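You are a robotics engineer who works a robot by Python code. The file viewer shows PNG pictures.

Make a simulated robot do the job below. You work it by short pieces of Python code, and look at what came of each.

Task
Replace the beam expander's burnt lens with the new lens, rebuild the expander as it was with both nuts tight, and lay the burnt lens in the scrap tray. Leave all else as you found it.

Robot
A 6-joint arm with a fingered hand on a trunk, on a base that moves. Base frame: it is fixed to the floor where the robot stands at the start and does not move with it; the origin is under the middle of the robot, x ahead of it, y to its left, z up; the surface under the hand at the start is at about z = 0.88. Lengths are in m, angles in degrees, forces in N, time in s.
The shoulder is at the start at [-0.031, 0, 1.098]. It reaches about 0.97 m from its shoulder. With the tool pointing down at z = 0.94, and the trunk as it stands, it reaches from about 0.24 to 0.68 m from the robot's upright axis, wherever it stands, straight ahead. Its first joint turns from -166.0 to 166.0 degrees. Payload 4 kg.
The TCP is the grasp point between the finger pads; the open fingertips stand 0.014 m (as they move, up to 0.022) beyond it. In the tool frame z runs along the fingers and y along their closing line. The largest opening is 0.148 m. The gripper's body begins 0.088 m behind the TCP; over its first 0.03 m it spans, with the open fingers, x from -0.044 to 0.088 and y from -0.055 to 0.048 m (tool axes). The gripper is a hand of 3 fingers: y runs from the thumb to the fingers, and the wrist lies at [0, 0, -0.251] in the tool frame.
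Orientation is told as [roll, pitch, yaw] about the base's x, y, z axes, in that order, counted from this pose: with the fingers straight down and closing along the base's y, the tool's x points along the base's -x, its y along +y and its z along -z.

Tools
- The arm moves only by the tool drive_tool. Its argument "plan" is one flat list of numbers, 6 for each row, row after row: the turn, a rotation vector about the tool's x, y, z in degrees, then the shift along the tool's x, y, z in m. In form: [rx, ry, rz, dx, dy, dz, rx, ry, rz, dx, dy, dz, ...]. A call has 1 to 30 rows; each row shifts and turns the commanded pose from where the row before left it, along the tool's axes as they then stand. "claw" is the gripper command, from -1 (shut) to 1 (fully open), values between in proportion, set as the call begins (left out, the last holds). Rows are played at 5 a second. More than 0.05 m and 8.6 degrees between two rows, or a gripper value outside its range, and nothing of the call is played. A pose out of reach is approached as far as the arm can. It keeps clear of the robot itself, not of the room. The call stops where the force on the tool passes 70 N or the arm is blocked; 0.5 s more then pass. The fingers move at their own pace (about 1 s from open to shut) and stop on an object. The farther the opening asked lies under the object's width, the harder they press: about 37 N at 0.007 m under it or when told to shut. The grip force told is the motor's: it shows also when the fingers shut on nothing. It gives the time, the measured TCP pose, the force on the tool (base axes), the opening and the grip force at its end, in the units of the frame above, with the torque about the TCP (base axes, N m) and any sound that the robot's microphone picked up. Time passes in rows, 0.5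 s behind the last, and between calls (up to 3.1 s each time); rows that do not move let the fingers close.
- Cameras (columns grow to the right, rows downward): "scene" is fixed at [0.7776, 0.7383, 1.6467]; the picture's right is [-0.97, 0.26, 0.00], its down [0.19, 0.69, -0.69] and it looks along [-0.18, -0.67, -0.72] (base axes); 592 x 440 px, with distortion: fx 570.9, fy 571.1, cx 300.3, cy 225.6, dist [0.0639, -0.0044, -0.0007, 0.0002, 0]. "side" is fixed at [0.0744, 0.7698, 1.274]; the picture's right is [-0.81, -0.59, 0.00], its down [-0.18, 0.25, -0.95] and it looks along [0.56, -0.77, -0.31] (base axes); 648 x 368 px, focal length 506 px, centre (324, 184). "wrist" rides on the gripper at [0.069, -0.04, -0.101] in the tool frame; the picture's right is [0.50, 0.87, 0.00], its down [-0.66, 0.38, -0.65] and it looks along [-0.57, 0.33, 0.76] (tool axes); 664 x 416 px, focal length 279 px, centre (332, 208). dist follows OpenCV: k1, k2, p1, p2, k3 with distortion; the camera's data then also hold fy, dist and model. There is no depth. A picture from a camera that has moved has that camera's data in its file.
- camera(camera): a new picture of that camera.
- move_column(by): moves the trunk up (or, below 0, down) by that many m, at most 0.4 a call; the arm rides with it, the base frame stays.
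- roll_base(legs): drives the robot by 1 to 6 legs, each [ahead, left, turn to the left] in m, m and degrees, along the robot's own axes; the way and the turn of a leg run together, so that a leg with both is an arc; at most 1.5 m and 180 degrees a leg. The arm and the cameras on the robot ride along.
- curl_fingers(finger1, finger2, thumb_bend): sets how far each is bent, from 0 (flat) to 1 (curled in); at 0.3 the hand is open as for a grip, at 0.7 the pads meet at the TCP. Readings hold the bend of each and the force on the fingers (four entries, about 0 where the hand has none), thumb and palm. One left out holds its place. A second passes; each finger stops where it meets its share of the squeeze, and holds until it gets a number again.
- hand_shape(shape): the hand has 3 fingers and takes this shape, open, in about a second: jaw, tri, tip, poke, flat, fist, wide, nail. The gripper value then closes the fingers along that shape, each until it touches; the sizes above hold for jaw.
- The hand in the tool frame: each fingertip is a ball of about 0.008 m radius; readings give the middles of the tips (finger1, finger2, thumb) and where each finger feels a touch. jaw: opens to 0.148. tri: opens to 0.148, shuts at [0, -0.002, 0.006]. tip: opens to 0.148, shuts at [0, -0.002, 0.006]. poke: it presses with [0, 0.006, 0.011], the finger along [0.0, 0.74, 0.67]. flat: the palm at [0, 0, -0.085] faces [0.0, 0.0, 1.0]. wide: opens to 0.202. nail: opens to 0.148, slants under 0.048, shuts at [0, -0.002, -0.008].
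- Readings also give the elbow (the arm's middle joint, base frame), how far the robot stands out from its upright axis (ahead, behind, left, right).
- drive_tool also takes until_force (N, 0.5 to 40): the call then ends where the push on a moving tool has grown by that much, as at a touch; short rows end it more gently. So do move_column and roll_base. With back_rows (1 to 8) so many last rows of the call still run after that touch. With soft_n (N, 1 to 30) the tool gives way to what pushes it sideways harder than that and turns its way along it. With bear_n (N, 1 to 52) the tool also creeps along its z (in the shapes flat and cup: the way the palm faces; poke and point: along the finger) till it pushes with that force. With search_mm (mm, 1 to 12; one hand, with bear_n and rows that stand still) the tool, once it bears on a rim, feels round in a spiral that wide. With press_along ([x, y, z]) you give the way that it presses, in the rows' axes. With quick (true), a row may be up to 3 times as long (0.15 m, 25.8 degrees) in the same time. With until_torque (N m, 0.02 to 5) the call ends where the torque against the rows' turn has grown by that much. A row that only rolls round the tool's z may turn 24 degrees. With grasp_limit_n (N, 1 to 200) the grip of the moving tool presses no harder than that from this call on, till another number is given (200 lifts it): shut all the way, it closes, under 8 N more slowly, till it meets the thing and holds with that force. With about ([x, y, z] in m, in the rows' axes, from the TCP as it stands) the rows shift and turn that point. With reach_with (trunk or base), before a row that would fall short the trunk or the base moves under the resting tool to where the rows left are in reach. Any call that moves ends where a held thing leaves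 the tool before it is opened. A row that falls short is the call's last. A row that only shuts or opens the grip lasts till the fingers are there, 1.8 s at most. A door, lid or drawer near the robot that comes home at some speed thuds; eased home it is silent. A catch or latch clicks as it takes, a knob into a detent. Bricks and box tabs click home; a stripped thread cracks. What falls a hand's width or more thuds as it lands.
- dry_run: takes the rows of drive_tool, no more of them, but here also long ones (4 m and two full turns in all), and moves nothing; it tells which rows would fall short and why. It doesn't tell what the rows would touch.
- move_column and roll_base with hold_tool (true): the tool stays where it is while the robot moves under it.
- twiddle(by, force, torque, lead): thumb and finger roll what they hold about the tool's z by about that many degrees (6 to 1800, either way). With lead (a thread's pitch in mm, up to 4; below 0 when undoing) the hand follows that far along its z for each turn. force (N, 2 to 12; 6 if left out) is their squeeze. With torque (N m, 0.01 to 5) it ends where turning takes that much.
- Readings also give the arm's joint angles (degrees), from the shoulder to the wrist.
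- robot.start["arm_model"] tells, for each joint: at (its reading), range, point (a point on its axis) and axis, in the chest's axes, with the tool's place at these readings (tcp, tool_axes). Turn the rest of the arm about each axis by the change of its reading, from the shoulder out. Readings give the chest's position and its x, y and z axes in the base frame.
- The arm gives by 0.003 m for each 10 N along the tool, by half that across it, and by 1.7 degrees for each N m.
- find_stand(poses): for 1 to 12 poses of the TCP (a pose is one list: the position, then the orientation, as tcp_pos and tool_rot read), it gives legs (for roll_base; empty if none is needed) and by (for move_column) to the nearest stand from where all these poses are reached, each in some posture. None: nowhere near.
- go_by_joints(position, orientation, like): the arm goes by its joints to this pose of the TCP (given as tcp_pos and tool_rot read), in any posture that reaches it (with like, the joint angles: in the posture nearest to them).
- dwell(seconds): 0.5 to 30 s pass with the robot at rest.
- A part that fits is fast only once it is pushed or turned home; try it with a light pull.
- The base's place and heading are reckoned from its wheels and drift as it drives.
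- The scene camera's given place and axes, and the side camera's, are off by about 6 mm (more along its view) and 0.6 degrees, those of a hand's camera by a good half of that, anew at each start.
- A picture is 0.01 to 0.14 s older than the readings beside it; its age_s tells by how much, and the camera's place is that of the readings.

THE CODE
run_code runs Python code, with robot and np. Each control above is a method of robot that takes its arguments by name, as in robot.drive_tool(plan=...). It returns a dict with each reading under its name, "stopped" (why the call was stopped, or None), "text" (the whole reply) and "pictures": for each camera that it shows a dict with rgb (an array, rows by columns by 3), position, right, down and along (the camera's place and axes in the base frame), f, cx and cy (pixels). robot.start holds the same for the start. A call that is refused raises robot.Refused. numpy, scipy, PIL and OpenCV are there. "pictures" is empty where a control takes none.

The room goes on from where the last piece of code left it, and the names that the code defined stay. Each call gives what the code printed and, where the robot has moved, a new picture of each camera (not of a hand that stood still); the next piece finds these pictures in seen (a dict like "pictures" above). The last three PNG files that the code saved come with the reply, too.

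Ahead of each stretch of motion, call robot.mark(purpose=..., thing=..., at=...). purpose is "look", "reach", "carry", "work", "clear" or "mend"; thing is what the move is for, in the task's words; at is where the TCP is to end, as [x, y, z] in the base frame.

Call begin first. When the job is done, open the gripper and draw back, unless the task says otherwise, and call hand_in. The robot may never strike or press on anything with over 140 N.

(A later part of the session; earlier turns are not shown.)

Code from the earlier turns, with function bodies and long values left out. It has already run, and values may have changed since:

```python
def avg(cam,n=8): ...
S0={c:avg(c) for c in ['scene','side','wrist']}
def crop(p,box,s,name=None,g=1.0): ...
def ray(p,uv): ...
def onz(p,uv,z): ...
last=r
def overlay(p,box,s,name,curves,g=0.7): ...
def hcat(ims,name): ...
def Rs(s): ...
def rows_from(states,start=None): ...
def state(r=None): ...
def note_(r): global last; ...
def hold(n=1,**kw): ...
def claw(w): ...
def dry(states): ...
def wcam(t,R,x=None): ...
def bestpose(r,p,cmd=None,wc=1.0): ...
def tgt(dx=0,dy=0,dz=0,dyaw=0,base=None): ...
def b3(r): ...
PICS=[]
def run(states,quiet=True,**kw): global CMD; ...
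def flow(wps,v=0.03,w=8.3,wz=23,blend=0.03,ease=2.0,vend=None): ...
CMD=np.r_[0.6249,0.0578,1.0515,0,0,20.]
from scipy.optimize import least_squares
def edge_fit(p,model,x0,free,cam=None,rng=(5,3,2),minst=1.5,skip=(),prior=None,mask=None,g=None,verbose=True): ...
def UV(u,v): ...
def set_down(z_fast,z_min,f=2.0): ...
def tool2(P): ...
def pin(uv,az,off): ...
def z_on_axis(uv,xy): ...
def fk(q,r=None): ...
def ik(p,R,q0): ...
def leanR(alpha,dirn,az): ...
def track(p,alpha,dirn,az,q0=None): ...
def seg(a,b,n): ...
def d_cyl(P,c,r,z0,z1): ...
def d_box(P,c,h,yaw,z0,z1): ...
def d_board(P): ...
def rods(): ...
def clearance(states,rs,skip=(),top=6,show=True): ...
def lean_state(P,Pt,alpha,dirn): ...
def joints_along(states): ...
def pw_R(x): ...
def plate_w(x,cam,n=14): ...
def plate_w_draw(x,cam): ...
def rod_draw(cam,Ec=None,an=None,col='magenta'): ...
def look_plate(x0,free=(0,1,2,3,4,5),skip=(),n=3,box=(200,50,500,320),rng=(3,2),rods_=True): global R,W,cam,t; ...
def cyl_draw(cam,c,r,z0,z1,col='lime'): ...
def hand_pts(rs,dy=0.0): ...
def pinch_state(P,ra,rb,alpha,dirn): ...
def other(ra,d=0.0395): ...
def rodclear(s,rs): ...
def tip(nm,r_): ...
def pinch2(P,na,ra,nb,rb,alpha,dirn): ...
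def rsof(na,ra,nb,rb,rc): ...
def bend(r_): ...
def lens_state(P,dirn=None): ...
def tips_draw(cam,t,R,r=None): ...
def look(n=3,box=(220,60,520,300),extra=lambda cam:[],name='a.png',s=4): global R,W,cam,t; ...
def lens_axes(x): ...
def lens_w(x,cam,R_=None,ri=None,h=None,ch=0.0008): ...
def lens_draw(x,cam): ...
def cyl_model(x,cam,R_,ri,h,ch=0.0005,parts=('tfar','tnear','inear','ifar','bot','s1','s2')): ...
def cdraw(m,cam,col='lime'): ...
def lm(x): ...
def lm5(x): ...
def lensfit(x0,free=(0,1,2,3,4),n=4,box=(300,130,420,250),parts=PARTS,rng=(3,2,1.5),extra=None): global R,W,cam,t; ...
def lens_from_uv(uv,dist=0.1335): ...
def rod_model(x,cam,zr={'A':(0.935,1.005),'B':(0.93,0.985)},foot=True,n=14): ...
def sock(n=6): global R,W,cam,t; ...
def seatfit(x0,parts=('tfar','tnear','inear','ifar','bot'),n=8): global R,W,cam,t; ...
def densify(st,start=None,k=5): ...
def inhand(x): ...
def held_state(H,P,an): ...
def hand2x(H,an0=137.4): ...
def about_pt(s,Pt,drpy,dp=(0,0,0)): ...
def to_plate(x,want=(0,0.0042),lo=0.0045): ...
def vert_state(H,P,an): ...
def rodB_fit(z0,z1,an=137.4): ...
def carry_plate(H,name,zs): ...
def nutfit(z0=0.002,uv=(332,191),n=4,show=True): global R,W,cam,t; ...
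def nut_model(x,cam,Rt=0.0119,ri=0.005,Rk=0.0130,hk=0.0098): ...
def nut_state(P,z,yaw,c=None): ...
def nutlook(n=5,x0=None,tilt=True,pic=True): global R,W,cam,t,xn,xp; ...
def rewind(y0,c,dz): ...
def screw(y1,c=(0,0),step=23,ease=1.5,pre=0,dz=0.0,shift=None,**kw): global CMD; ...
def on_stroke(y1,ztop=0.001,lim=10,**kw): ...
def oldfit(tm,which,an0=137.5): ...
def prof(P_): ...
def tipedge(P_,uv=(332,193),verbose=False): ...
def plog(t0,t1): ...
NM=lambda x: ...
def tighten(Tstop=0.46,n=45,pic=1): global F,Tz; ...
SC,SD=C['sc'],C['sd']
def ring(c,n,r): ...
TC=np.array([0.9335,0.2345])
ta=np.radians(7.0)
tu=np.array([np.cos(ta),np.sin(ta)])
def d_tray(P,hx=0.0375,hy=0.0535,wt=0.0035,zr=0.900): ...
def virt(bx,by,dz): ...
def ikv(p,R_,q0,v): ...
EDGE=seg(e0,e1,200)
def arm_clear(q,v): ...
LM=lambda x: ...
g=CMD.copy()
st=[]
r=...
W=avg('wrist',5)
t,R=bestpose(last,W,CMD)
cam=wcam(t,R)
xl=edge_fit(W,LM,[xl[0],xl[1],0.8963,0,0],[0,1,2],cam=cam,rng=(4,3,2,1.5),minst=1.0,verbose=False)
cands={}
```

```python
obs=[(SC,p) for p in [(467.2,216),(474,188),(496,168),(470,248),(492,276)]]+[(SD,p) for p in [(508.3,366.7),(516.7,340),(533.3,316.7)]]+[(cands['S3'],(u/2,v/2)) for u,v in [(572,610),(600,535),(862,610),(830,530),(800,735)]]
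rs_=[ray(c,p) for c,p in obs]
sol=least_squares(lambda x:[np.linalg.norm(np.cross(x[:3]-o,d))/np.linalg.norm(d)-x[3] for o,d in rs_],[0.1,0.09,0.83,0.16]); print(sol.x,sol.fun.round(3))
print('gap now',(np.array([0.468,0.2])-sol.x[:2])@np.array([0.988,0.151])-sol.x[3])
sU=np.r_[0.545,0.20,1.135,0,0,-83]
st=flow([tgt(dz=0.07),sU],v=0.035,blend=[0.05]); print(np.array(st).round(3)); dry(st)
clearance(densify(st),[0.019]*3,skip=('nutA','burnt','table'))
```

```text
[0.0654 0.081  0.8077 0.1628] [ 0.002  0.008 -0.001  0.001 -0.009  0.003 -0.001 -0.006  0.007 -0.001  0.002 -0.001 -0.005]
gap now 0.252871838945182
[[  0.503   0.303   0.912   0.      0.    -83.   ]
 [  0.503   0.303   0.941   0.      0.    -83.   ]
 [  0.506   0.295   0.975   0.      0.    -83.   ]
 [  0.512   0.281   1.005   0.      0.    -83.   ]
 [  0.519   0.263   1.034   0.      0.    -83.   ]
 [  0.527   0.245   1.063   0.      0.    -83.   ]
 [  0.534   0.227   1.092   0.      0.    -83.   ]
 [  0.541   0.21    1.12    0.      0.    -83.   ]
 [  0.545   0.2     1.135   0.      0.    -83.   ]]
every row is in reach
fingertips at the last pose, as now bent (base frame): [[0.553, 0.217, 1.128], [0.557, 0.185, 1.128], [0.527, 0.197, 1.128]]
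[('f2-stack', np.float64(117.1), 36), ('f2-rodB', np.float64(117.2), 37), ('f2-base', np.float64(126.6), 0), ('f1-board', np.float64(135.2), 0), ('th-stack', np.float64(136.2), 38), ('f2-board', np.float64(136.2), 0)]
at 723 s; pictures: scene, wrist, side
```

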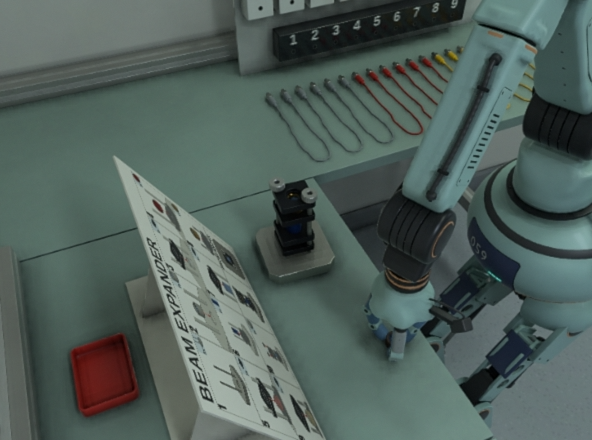

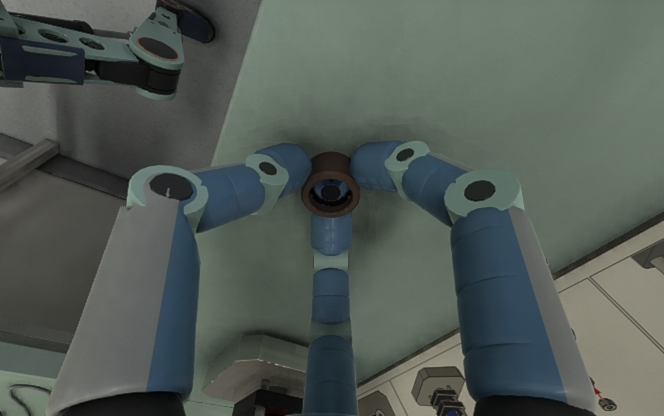

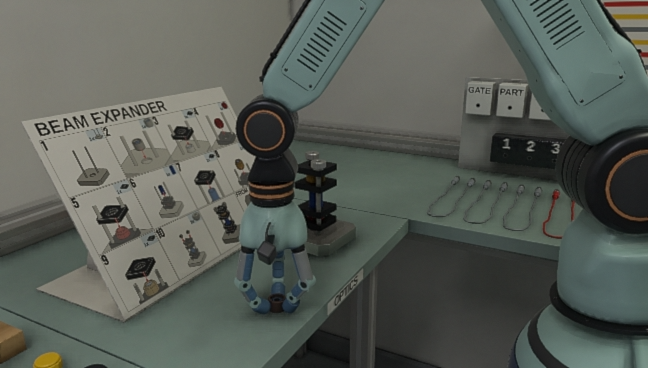

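```python
robot.mark(purpose="carry",thing="burnt lens",at=[0.939,0.235,0.902])
r=run(st); b3(r)
if not r['stopped'] and r['width']>0.02:
    z0=np.array(r['tcp_pos']); r=robot.move_column(by=0.06); print(r['text'])
    CMD[:3]+=np.array(r['tcp_pos'])-z0; note_(r)
print(CMD)
```

```text
t=726.1  pos=[0.545  0.1993 1.1332] yaw=-82.9 F=[-0.1  0.6  0.7] Ftool=[ 0.6 -0.  -0.7] Tz=-0.01 w=0.0252 gf=7.2 ff=[5.7, 5.2, 5.8] lag=[-3. -0. -1.] tipz=[5.1 4.1 4.6] J7=8.6
time: 727.4
tcp_pos: [0.545, 0.1997, 1.1906]
tool_rot: [-0.4, -0.5, -83.0]
force: [0.2, 0.8, 0.3]
torque: [0.02, -0.03, -0.02]
width: 0.0252
gripper_force: 7.8
shape: tip
bend: [0.65, 0.65, 0.63]
finger forces: [5.7, 5.2, 0.0, 0.0, 5.9, 0.0]
fingertips: [[0.0159, 0.008, 0.0051], [-0.0159, 0.0092, 0.0041], [-0.0003, -0.0191, 0.0046]]
touch: [[0.0115, 0.0065, 0.0053], [-0.0109, 0.006, 0.005], [-0.0001, -0.0134, 0.005]]
joint angles: [-6.6, 0.7, 0.0, 105.9, -0.9, 69.3, 8.5]
elbow: [0.2245, 0.1117, 1.5311]
trunk travel left (down, up): [-0.31, 0.007]
robot x, y, heading: [0.1628, 0.097, 8.6]
stands out: [0.443, 0.26, 0.343, 0.26]
chest position: [0.1217, 0.0919, 1.1653]
chest axes: [[0.9854, 0.1495, -0.0809], [-0.15, 0.9887, 0.0], [0.08, 0.0122, 0.9967]]
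[  0.545    0.2004   1.1924   0.       0.     -83.    ]
at 727 s; pictures: scene, wrist, side
```

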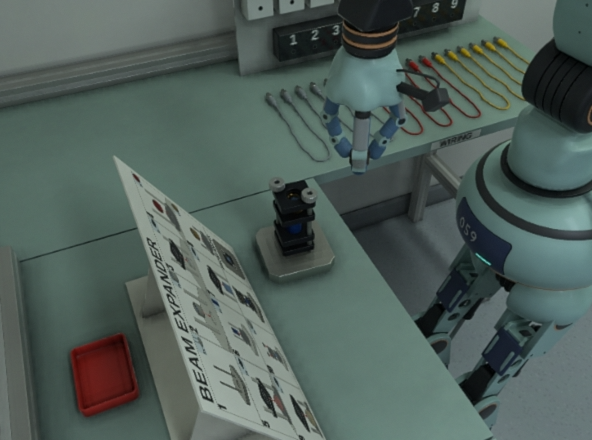

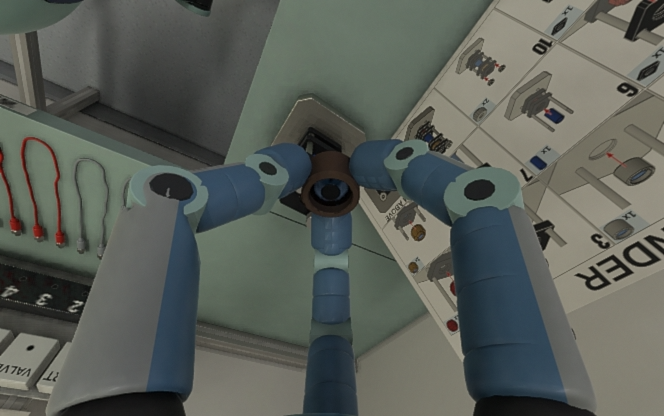

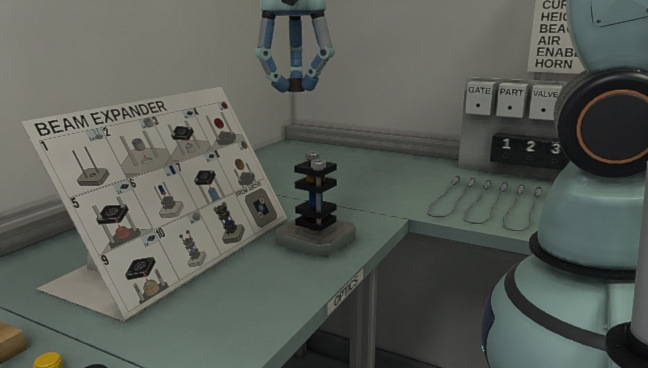

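```python
m0=state(last)
r=robot.roll_base(legs=[[0.165,0.04,0]]); print(r['text'])
CMD=CMD+(state(r)-m0); CMD[3:5]=0; note_(r); print(CMD)
```

```text
time: 729.5
tcp_pos: [0.707, 0.2634, 1.1921]
tool_rot: [-0.3, -0.3, -82.9]
force: [0.3, -0.5, -0.4]
torque: [0.03, -0.02, 0.01]
width: 0.0252
gripper_force: 7.2
shape: tip
bend: [0.65, 0.65, 0.63]
finger forces: [5.6, 5.6, 0.1, 0.1, 5.3, 0.0]
fingertips: [[0.0162, 0.0093, 0.0049], [-0.0159, 0.0092, 0.0041], [-0.0003, -0.0191, 0.0046]]
touch: [[0.0107, 0.0063, 0.0047], [-0.011, 0.0054, 0.0051], [-0.0001, -0.013, 0.0051]]
joint angles: [-6.7, 0.7, 0.0, 105.7, -1.0, 69.3, 8.6]
elbow: [0.3838, 0.1759, 1.5342]
trunk travel left (down, up): [-0.31, 0.007]
robot x, y, heading: [0.3202, 0.1659, 8.4]
stands out: [0.444, 0.26, 0.343, 0.26]
chest position: [0.2845, 0.1563, 1.165]
chest axes: [[0.9853, 0.1499, -0.0815], [-0.1504, 0.9886, 0.0001], [0.0806, 0.0122, 0.9967]]
[  0.707    0.2641   1.1939   0.       0.     -82.9   ]
at 729 s; pictures: scene, wrist, side
```

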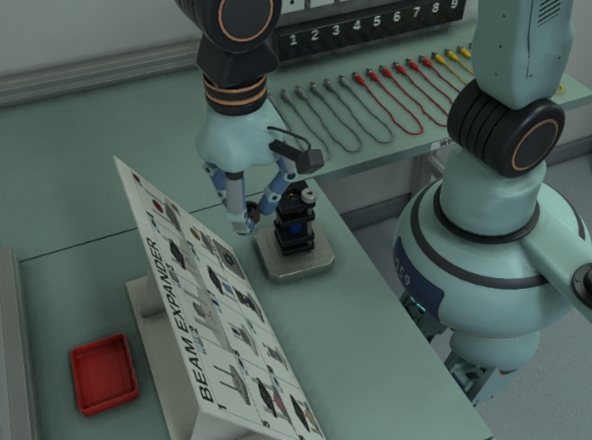

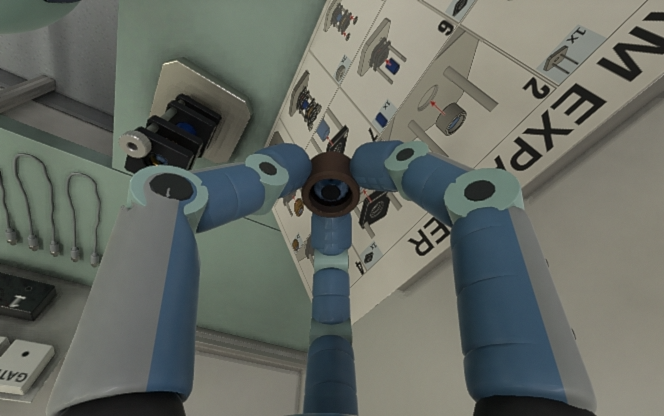

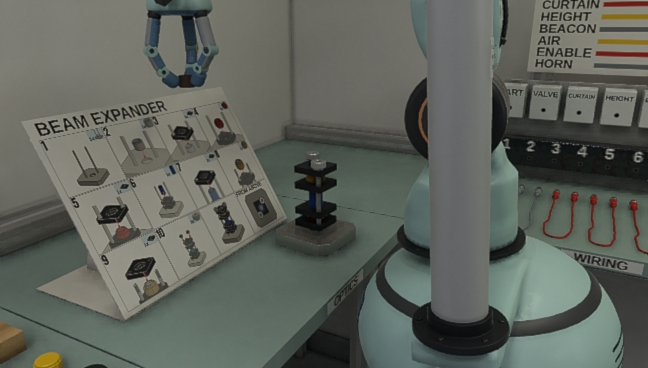

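```python
S=avg('scene',5); D=avg('side',5)
tt=np.array(last['tcp_pos']); ctr=tt+[0.0006,-0.001,-0.0015]
cy=lambda c_:cdraw(cyl_model([*ctr,0,0],c_,0.0131,0.0094,0.016),c_,'cyan')
hcat([overlay(S,(225,185,285,245),8,None,cy(SC),0.6),overlay(D,(155,50,215,110),8,None,cy(SD),0.6)],'a.png')
PT=np.r_[TC+tu*0.006,0.955,0,0,-83.]
wps=[np.r_[0.86,0.245,1.198,0,0,-83],np.r_[PT[:2],1.13,0,0,-83],PT]
st=flow(wps,v=0.035,blend=[0.05,0.06]); print(np.array(st).round(3)); dry(st+[np.r_[PT[:2],0.899,0,0,-83]])
clearance(densify(st+[np.r_[PT[:2],0.899,0,0,-83]]),[0.019]*3,skip=('nutA','burnt','table','stack','base','rodA','rodB'))
q=np.array(last['joint angles'],float)
for s in st+[np.r_[PT[:2],0.92,0,0,-83],np.r_[PT[:2],0.899,0,0,-83]]:
    q,e=ikv(s[:3],Rs(s),q,last); c,sl=arm_clear(q,last); print(s[:3].round(3),q.round(0),round(e,1),round(c*1000),'lens-edge',round(1000*(np.linalg.norm(EDGE-(s[:3]-[0,0,0.01]),axis=1).min()-0.016)))
```

```text
[[  0.719   0.263   1.194   0.      0.    -82.908]
 [  0.748   0.259   1.195   0.      0.    -82.927]
 [  0.783   0.255   1.196   0.      0.    -82.949]
 [  0.817   0.25    1.197   0.      0.    -82.972]
 [  0.851   0.246   1.191   0.      0.    -82.99 ]
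 [  0.883   0.242   1.177   0.      0.    -82.999]
 [  0.909   0.239   1.155   0.      0.    -83.   ]
 [  0.928   0.237   1.126   0.      0.    -83.   ]
 [  0.938   0.235   1.092   0.      0.    -83.   ]
 [  0.939   0.235   1.057   0.      0.    -83.   ]
 [  0.939   0.235   1.023   0.      0.    -83.   ]
 [  0.939   0.235   0.988   0.      0.    -83.   ]
 [  0.939   0.235   0.963   0.      0.    -83.   ]
 [  0.939   0.235   0.955   0.      0.    -83.   ]]
every row is in reach
fingertips at the last pose, as now bent (base frame): [[0.945, 0.25, 0.891], [0.949, 0.218, 0.891], [0.919, 0.231, 0.891]]
[('th-board', np.float64(32.2), 26), ('f2-board', np.float64(38.3), 20), ('f1-board', np.float64(38.5), 20), ('cam-board', np.float64(48.7), 52), ('wrist-board', np.float64(56.0), 74), ('palm-board', np.float64(61.2), 48)]
[0.719 0.263 1.194] [ -6.   2.   0. 104.  -1.  70.   8.] 0.0 274 lens-edge 96
[0.748 0.259 1.195] [-4.  6.  0. 99. -0. 71.  6.] 0.0 267 lens-edge 71
[0.783 0.255 1.196] [-3. 11.  0. 92. -0. 73.  4.] 0.0 261 lens-edge 44
[0.817 0.25  1.197] [-2. 16.  0. 84. -0. 75.  3.] 0.0 259 lens-edge 28
[0.851 0.246 1.191] [-0. 21.  0. 77. -0. 77.  2.] 0.0 254 lens-edge 29
[0.883 0.242 1.177] [ 1. 27.  0. 70.  0. 78.  1.] 0.0 244 lens-edge 43
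[0.909 0.239 1.155] [ 1. 32.  0. 65.  0. 78.  0.] 0.0 228 lens-edge 64
[0.928 0.237 1.126] [ 2. 36.  0. 63.  0. 76. -0.] 0.0 204 lens-edge 87
[0.938 0.235 1.092] [ 2. 39.  0. 63.  0. 73. -0.] 0.0 177 lens-edge 108
[0.939 0.235 1.057] [ 2. 41.  0. 66.  0. 69. -0.] 0.0 148 lens-edge 130
[0.939 0.235 1.023] [ 2. 43.  0. 68.  0. 65. -0.] 0.0 119 lens-edge 155
[0.939 0.235 0.988] [ 2. 45.  0. 70.  0. 61. -0.] 0.0 92 lens-edge 183
[0.939 0.235 0.963] [ 2. 47.  0. 71.  0. 58. -0.] 0.0 73 lens-edge 204
[0.939 0.235 0.955] [ 2. 48.  0. 71.  0. 57. -0.] 0.0 67 lens-edge 211
[0.939 0.235 0.92 ] [ 2. 50.  0. 71.  0. 54. -0.] 0.0 42 lens-edge 242
[0.939 0.235 0.899] [ 2. 52.  0. 71.  0. 52. -0.] 0.0 28 lens-edge 261
at 729 s; pictures: scene, wrist, side, a.png
```

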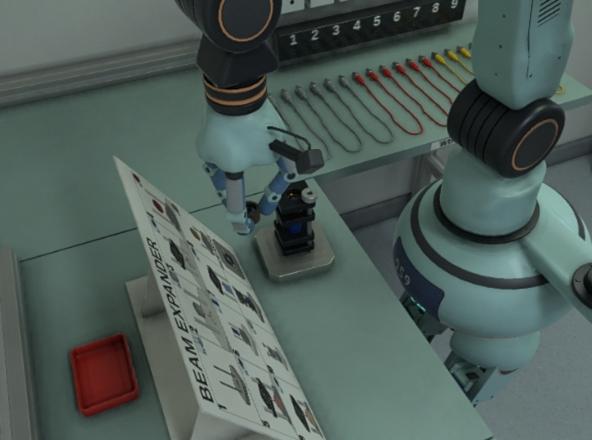

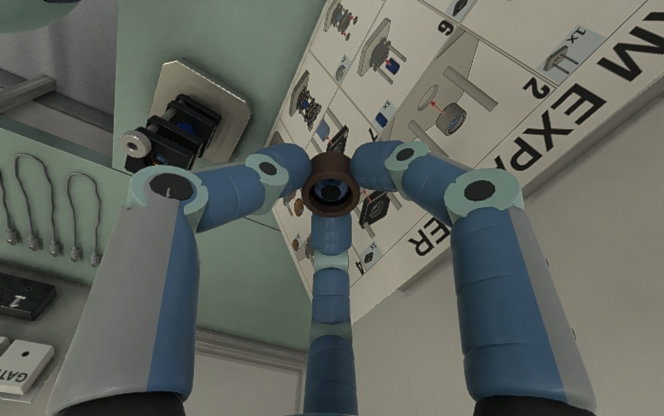

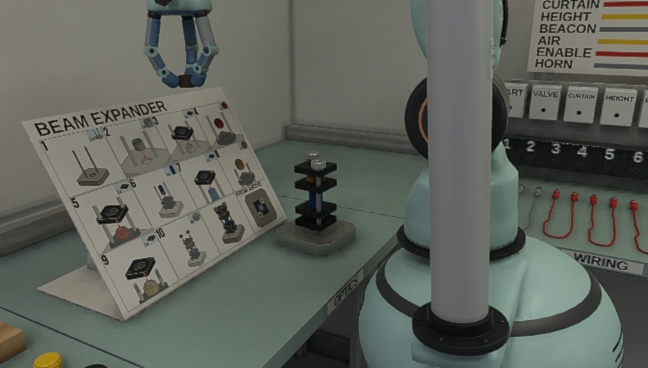

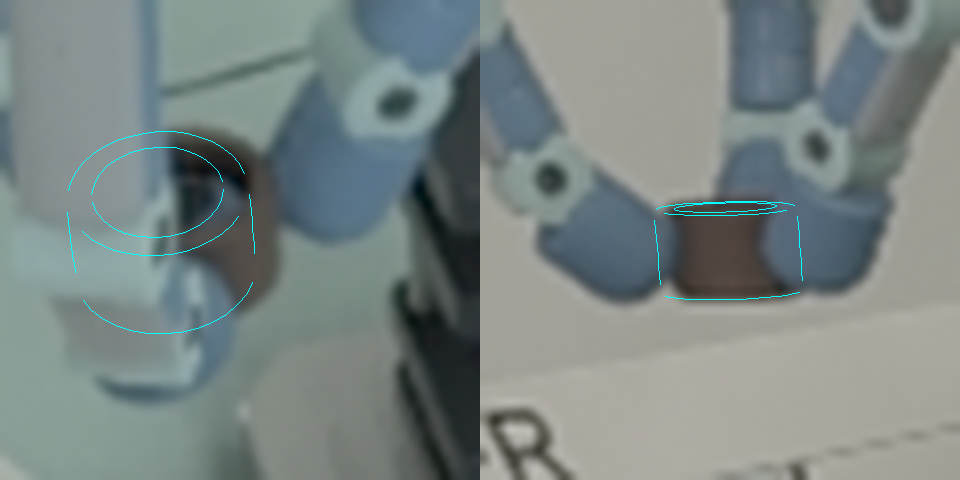

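```python
PT=np.r_[TC+tu*0.006+[0.003,0.0],0.950,0,0,-83.]
wps=[np.r_[0.865,0.245,1.199,0,0,-83],np.r_[PT[:2],1.13,0,0,-83],PT]
st=flow(wps,v=0.035,blend=[0.05,0.06])
r=run(st); b3(r); print(r['joint angles'],r['chest position'],r['elbow'])
W=avg('wrist',5); t,R=bestpose(last,W,CMD); cam=wcam(t,R); S=avg('scene',5); D=avg('side',5)
def tray_draw(c_,C_=None,a=ta,z=0.899,hx=0.0375,hy=0.0535):
    C_=TC if C_ is None else C_; u=np.array([np.cos(a),np.sin(a)]); v=np.array([-np.sin(a),np.cos(a)])
    P=np.array([[*(C_+i*hx*u+j*hy*v),z] for i,j in ((1,1),(1,-1),(-1,-1),(-1,1),(1,1))]); return [(c_,P,'yellow')]
overlay(W,(150,0,520,300),3,'a.png',tray_draw(cam),0.6)
overlay(S,(0,130,260,440),3,'b.png',tray_draw(SC),0.7)
```

```text
t=732.8  pos=[0.942  0.2344 0.9458] yaw=-82.8 F=[ 0.4 -0.6  0.6] Ftool=[-0.6  0.3 -0.6] Tz=0.06 w=0.0252 gf=7.5 ff=[5.3, 5.5, 5.4] lag=[-0. -0. -1.] tipz=[4.9 4.1 4.6] J7=-0.2
[1.9, 49.0, 0.0, 69.4, -0.3, 57.3, -0.2] [0.2843, 0.1571, 1.1646] [0.6359, 0.1967, 1.352]
at 733 s; pictures: scene, wrist, side, a.png, b.png
```

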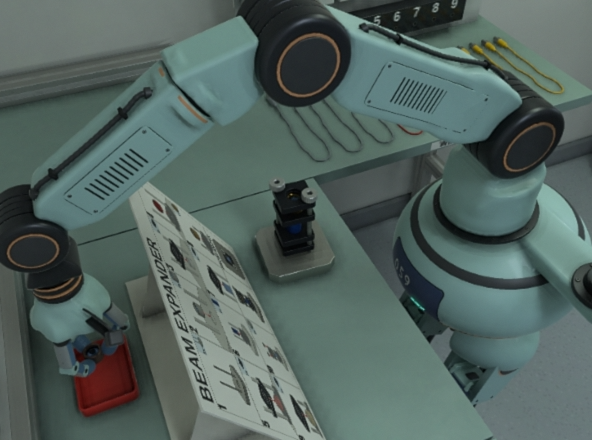

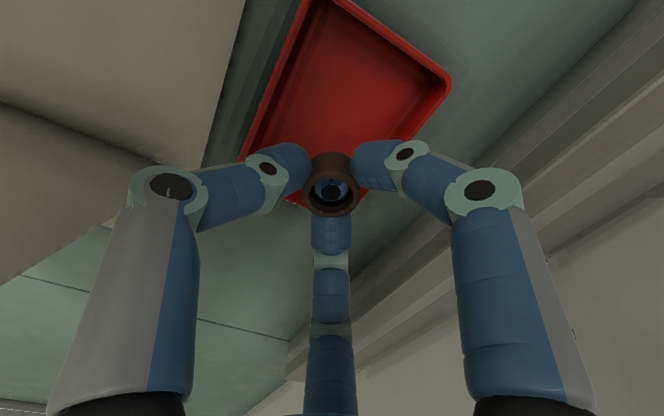

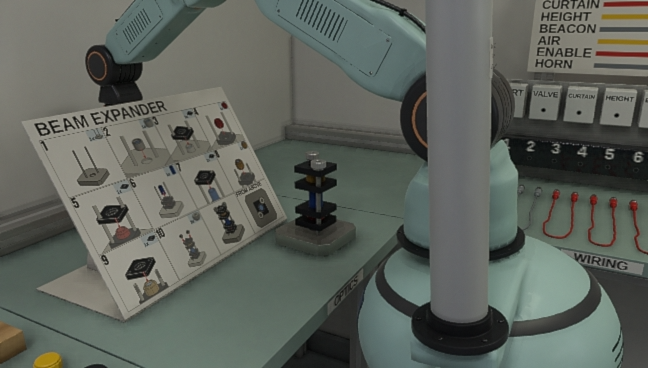

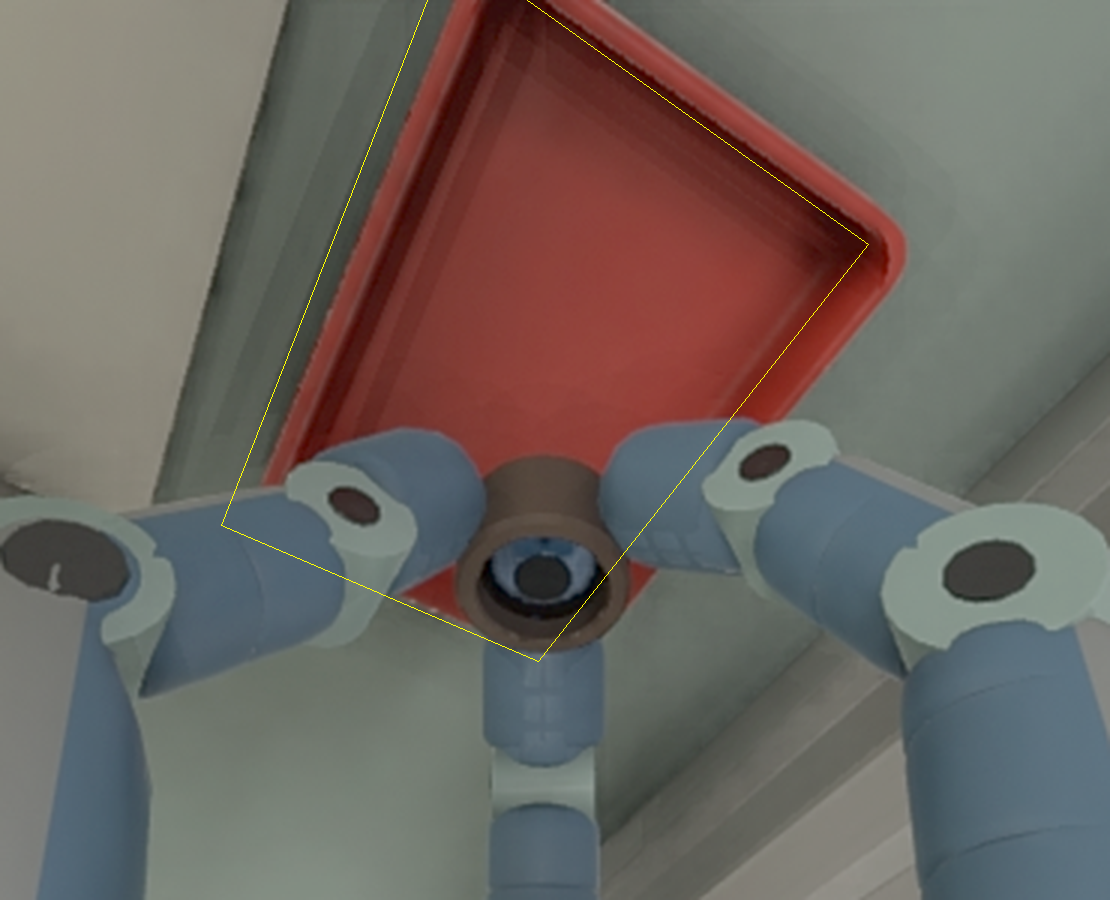

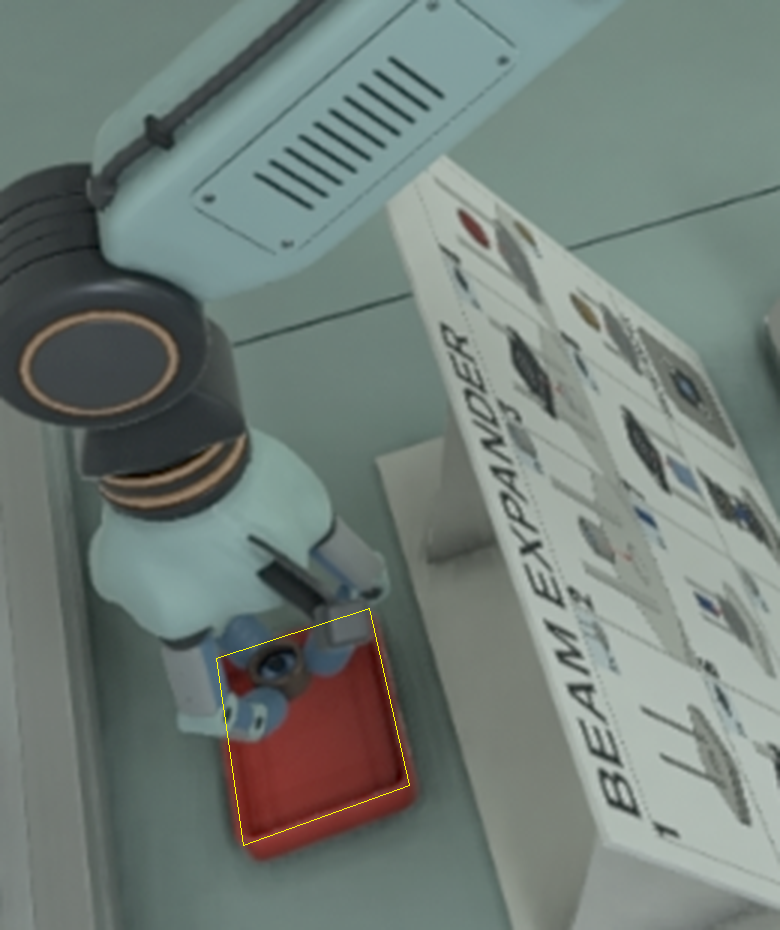

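```python
E_={'L':[(455,0),(360,245),(265,480)],'T':[(600,0),(750,108),(885,208)],'R':[(900,275),(790,418),(630,610)],'B':[(405,600),(455,622)]}
for z in (0.897,0.901):
    P={k:np.array([onz(cam,(150+u/3,v/3),z)[:2] for u,v in pts_]) for k,pts_ in E_.items()}
    def res(x):
        u=np.array([np.cos(x[2]),np.sin(x[2])]); v=np.array([-u[1],u[0]])
        return np.r_[(P['L']-x[:2])@u+x[3],(P['R']-x[:2])@u-x[3],(P['T']-x[:2])@v-x[4],(P['B']-x[:2])@v+x[4]]
    s_=least_squares(res,[0.94,0.235,0.12,0.038,0.055]); print(z,s_.x.round(4),np.degrees(s_.x[2]).round(1),(s_.fun*1000).round(1))
    if z==0.897: xt=s_.x
print(t,CMD)
# forearm against the board's edge, with the drift seen here
dr=xt[:2]-TC; print('drift',dr)
EDGE0=EDGE.copy(); EDGE=EDGE0+np.r_[dr,0]
q=np.array(last['joint angles'],float); print('fk err',fk(q)[0]-last['tcp_pos'])
for z in (0.92,0.90):
    q,e=ikv(np.r_[xt[:2]+tu*0.007,z],Rs(CMD),q,last); print(z,q.round(0),arm_clear(q,last))
pts=fk(last['joint angles'])[2]-np.r_[dr,0]; wc=pts[5]; ax=pts[4]-pts[5]; ax/=np.linalg.norm(ax)
cur=[(SD,np.array([wc,wc+ax*0.3]),'red')]+[(SD,ring(wc+ax*d,ax,0.045),'yellow') for d in (0.06,0.10,0.14)]
overlay(D,(60,0,260,130),5,'a.png',cur,0.7)
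```

```text
0.897 [0.9403 0.2375 0.1361 0.0406 0.0564] 7.8 [-0.1  0.2 -0.1 -0.6  0.5  0.   0.2  0.1 -0.3  0.2 -0.2]
0.901 [0.9391 0.2391 0.1361 0.0395 0.0548] 7.8 [-0.   0.2 -0.1 -0.5  0.5  0.   0.2  0.1 -0.3  0.2 -0.2]
[0.9423 0.2352 0.9478] [  0.9425   0.2352   0.95     0.       0.     -83.    ]
drift [0.0068 0.003 ]
fk err [ 0.0005 -0.0001 -0.0001]
0.92 [ 2. 52.  0. 69.  0. 55. -0.] (np.float64(0.040487619485841314), np.float64(34.94544723201456))
0.9 [ 2. 54.  0. 69.  0. 53. -0.] (np.float64(0.02673238737981734), np.float64(36.73330336335365))
at 733 s; pictures: a.png
```

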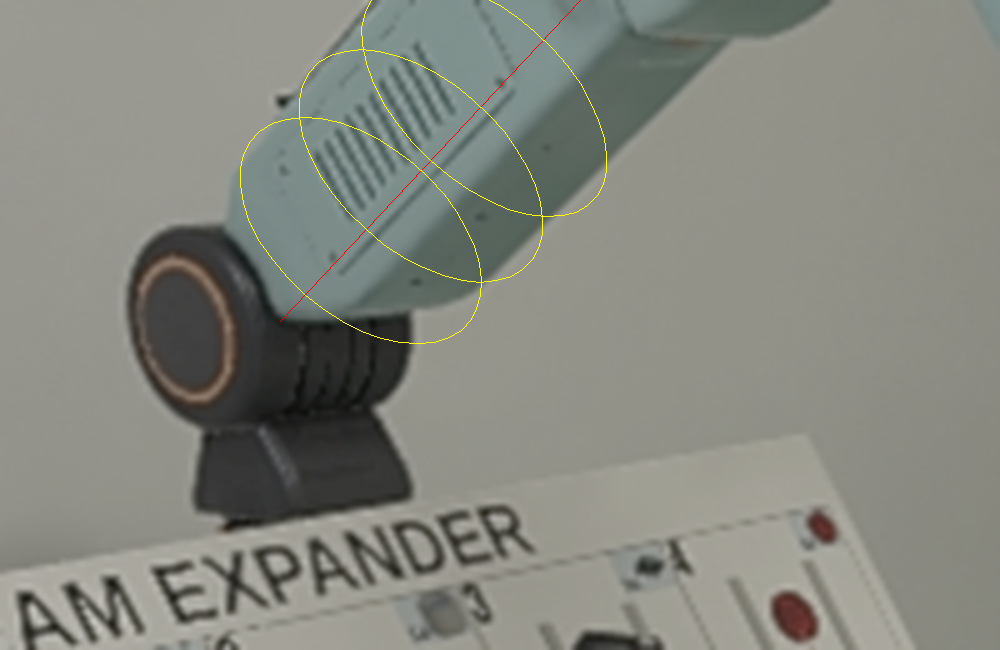

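```python
g=np.r_[0.9448,0.2398]
robot.mark(purpose="carry",thing="burnt lens",at=[0.9448,0.2398,0.9015])
st=[]
for u,z in ((0.4,0.942),(0.85,0.929),(1,0.918),(1,0.9125)):
    s=CMD.copy(); s[:2]+=(g-CMD[:2])*u; s[2]=z; st.append(s)
r=run(st); b3(r)
if np.linalg.norm(r['force'])<2.0 and not r['stopped']:
    r=run([tgt(dz=-0.002*k) for k in range(1,8)],until_force=2.0); b3(r); print(r['text'])
W=avg('wrist',5); t,R=bestpose(last,W,CMD); cam=wcam(t,R); print(t)
crop(W,(150,20,520,320),3,'a.png',0.6)
```

```text
t=733.9  pos=[0.9438 0.2398 0.9112] yaw=-82.8 F=[ 0.3  0.8 -1.1] Ftool=[0.8 0.4 1.1] Tz=0.0 w=0.0252 gf=8.0 ff=[5.3, 5.4, 5.5] lag=[-0. -0. -1.] tipz=[4.9 4.1 4.6] J7=0.3
resynced [  0.9448   0.2398   0.8998   0.       0.     -83.    ]
t=735.9 stopped in row 7: the force on the tool changed by as much as was asked; the commanded pose now lies on the row's line, as far along as the tool got pos=[0.9435 0.2376 0.8998] yaw=-82.9 F=[ 0.2 -0.4  0.4] Ftool=[-0.4  0.1 -0.4] Tz=0.0 w=0.0252 gf=7.3 ff=[5.2, 5.3, 6.1] lag=[-5. -0. -1.] tipz=[5.2 4.1 4.6] J7=0.3
time: 735.9
tcp_pos: [0.9435, 0.2376, 0.8998]
tool_rot: [-0.2, -0.4, -82.9]
force: [0.2, -0.4, 0.4]
torque: [-0.01, 0.03, 0.0]
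width: 0.0252
gripper_force: 7.3
shape: tip
bend: [0.64, 0.65, 0.63]
finger forces: [5.2, 5.3, 0.1, 0.0, 6.1, 0.1]
fingertips: [[0.0169, 0.0079, 0.0052], [-0.0159, 0.0092, 0.0041], [-0.0003, -0.0191, 0.0046]]
touch: [[0.0119, 0.006, 0.0051], [-0.0107, 0.0061, 0.0057], [-0.0004, -0.0125, 0.0049]]
joint angles: [1.5, 53.4, 0.0, 69.0, -0.3, 53.2, 0.3]
elbow: [0.6455, 0.2026, 1.3314]
joints allow a turn about the tool's z of: [170.0, -170.0]
trunk travel left (down, up): [-0.31, 0.007]
robot x, y, heading: [0.3204, 0.166, 8.4]
stands out: [0.674, 0.26, 0.343, 0.26]
chest position: [0.2842, 0.1571, 1.1645]
chest axes: [[0.9853, 0.1499, -0.0817], [-0.1504, 0.9886, 0.0], [0.0807, 0.0123, 0.9967]]
stopped in row 7: the force on the tool changed by as much as was asked; the commanded pose now lies on the row's line, as far along as the tool got
[0.9439 0.2391 0.9   ]
at 736 s; pictures: scene, wrist, side, a.png
```

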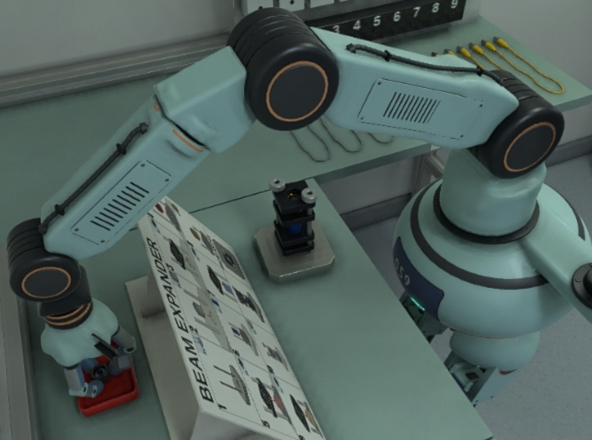

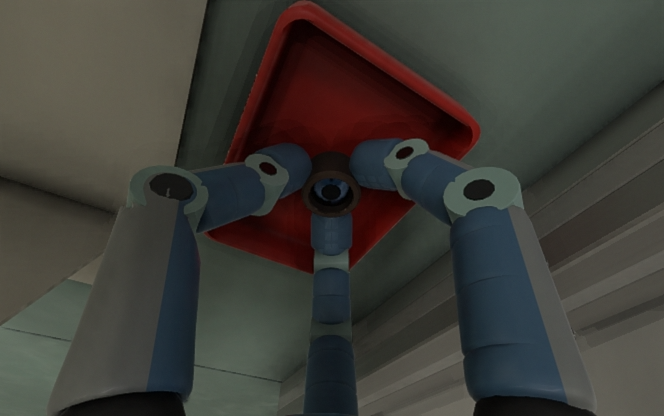

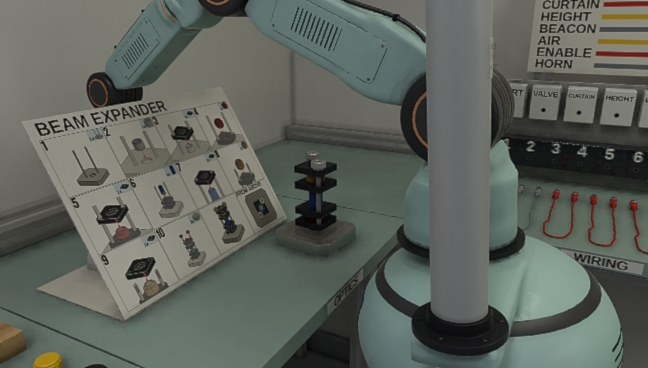

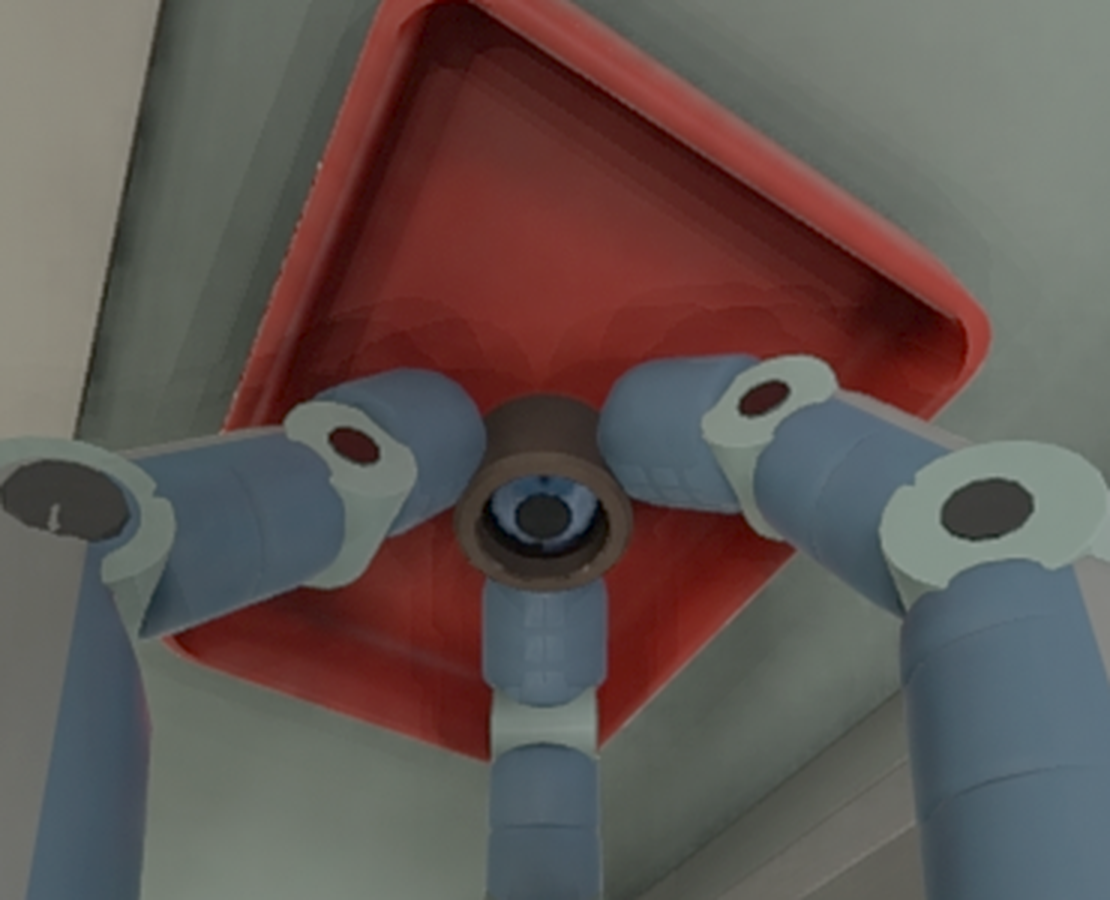

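```python
robot.mark(purpose="clear",thing="burnt lens",at=[0.70,0.265,1.20])
st=[tgt(),tgt(dz=0.001),tgt(dz=0.008),tgt(dz=0.024),tgt(dz=0.045)]
r=run(st,claw=claw(0.0335)); b3(r)
W=avg('wrist',4); t,R=bestpose(last,W,CMD); cam=wcam(t,R)
crop(W,(150,0,520,300),3,'a.png',0.6)
```

```text
t=737.8  pos=[0.9426 0.239  0.9447] yaw=-82.9 F=[-0.9 -0.3 -0.2] Ftool=[-0.2 -0.9  0.2] Tz=-0.03 w=0.0328 gf=0.0 ff=[0.0, 0.0, 0.0] lag=[-0.  1.  1.] tipz=[5.3 6.4 5.7] J7=0.3
at 738 s; pictures: scene, wrist, side, a.png
```

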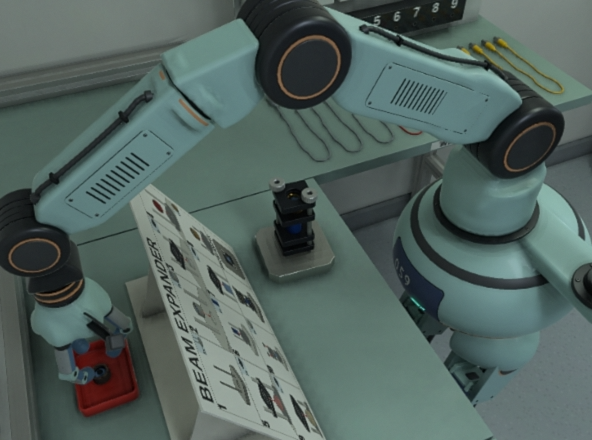

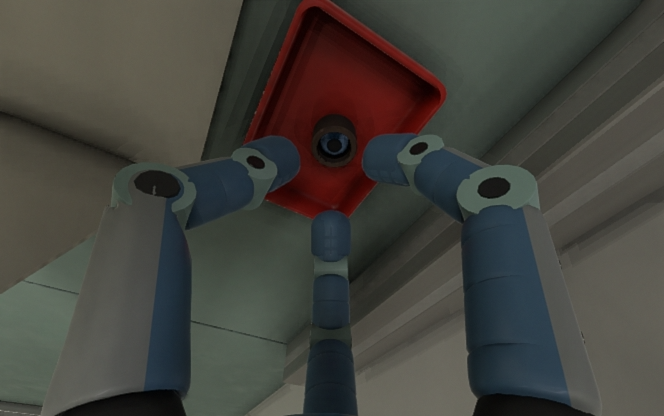

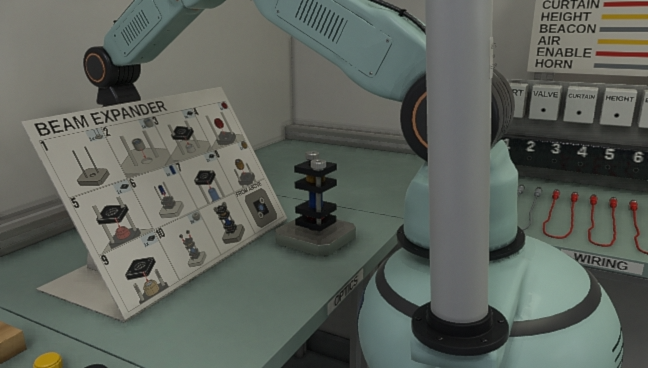

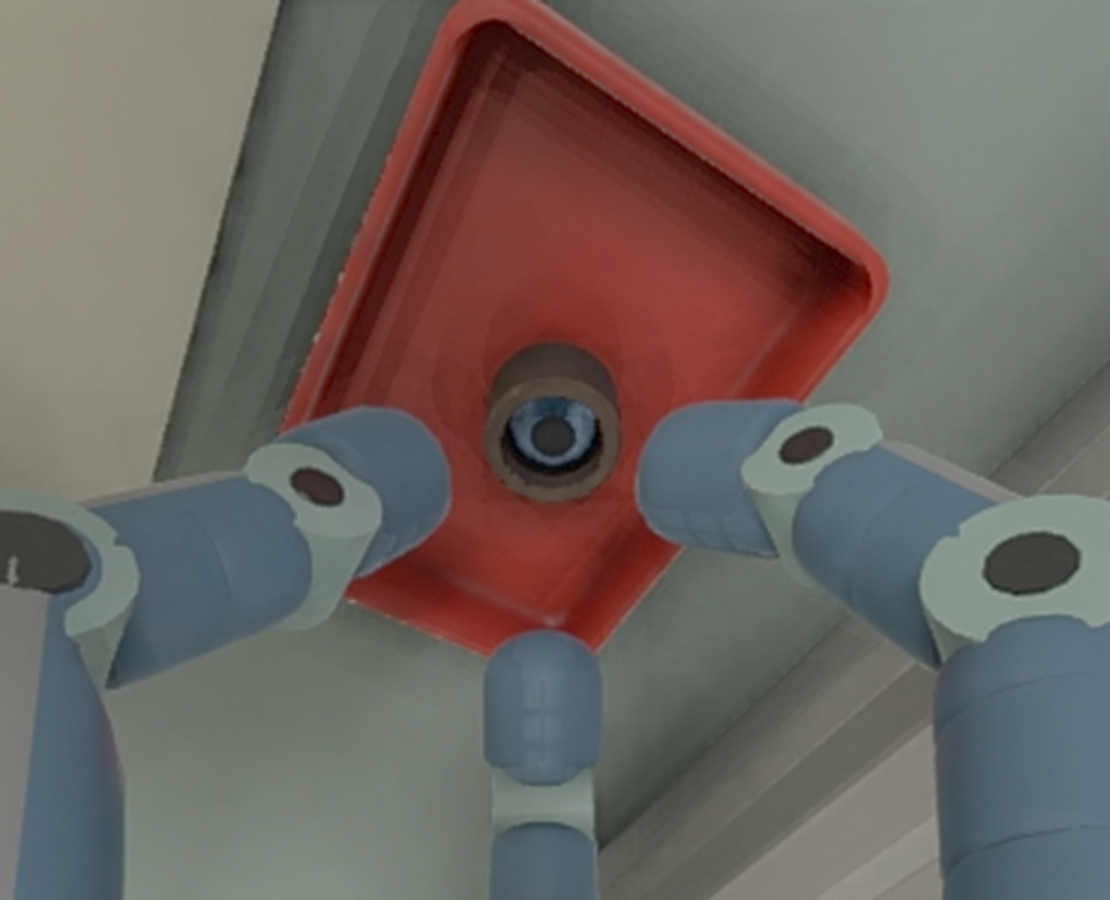

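```python
wps=[np.r_[0.946,0.240,1.14,0,0,-83],np.r_[0.885,0.245,1.21,0,0,-83],np.r_[0.68,0.27,1.21,0,0,-83]]
st=flow(wps,v=0.036,blend=[0.05,0.04])
sh=[s-np.r_[dr,0,0,0,0] for s in densify(st)]
c=clearance(sh,[0.033]*3,skip=('nutA','burnt','table','stack','base','rodA','rodB'))
txt=robot.dry_run(plan=rows_from(st))['text']; print(txt)
if c>0.025 and 'every row is in reach' in txt:
    r=run(st,claw=claw(0.05)); b3(r)
S=avg('scene',8); D=avg('side',8); W=avg('wrist',6)
D0=S0['side']; Sc0=S0['scene']
hcat([crop(D0,(255,130,375,270),4,None,0.6),crop(D,(255,130,375,270),4,None,0.6)],'a.png')
hcat([crop(Sc0,(230,160,350,300),4,None,0.6),crop(S,(230,160,350,300),4,None,0.6)],'b.png')
hcat([crop(Sc0,(0,0,592,440),1,None,0.8),crop(S,(0,0,592,440),1,None,0.8)],'c.png')
```

```text
[('th-board', np.float64(42.2), 26), ('cam-board', np.float64(48.1), 16), ('f1-board', np.float64(52.0), 52), ('f2-board', np.float64(52.0), 52), ('palm-board', np.float64(60.5), 12), ('wrist-board', np.float64(67.4), 0)]
every row is in reach
fingertips at the last pose, as now bent (base frame): [[0.689, 0.293, 1.205], [0.695, 0.251, 1.205], [0.655, 0.268, 1.205]]
t=741.2  pos=[0.6806 0.2726 1.2099] yaw=-83.0 F=[-0.5 -0.4 -0.8] Ftool=[-0.3 -0.5  0.8] Tz=0.0 w=0.0494 gf=0.1 ff=[0.1, 0.0, 0.0] lag=[ 1. -2.  1.] tipz=[6.3 6.1 6. ] J7=10.9
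at 741 s; pictures: scene, wrist, side, a.png, b.png, c.png
```

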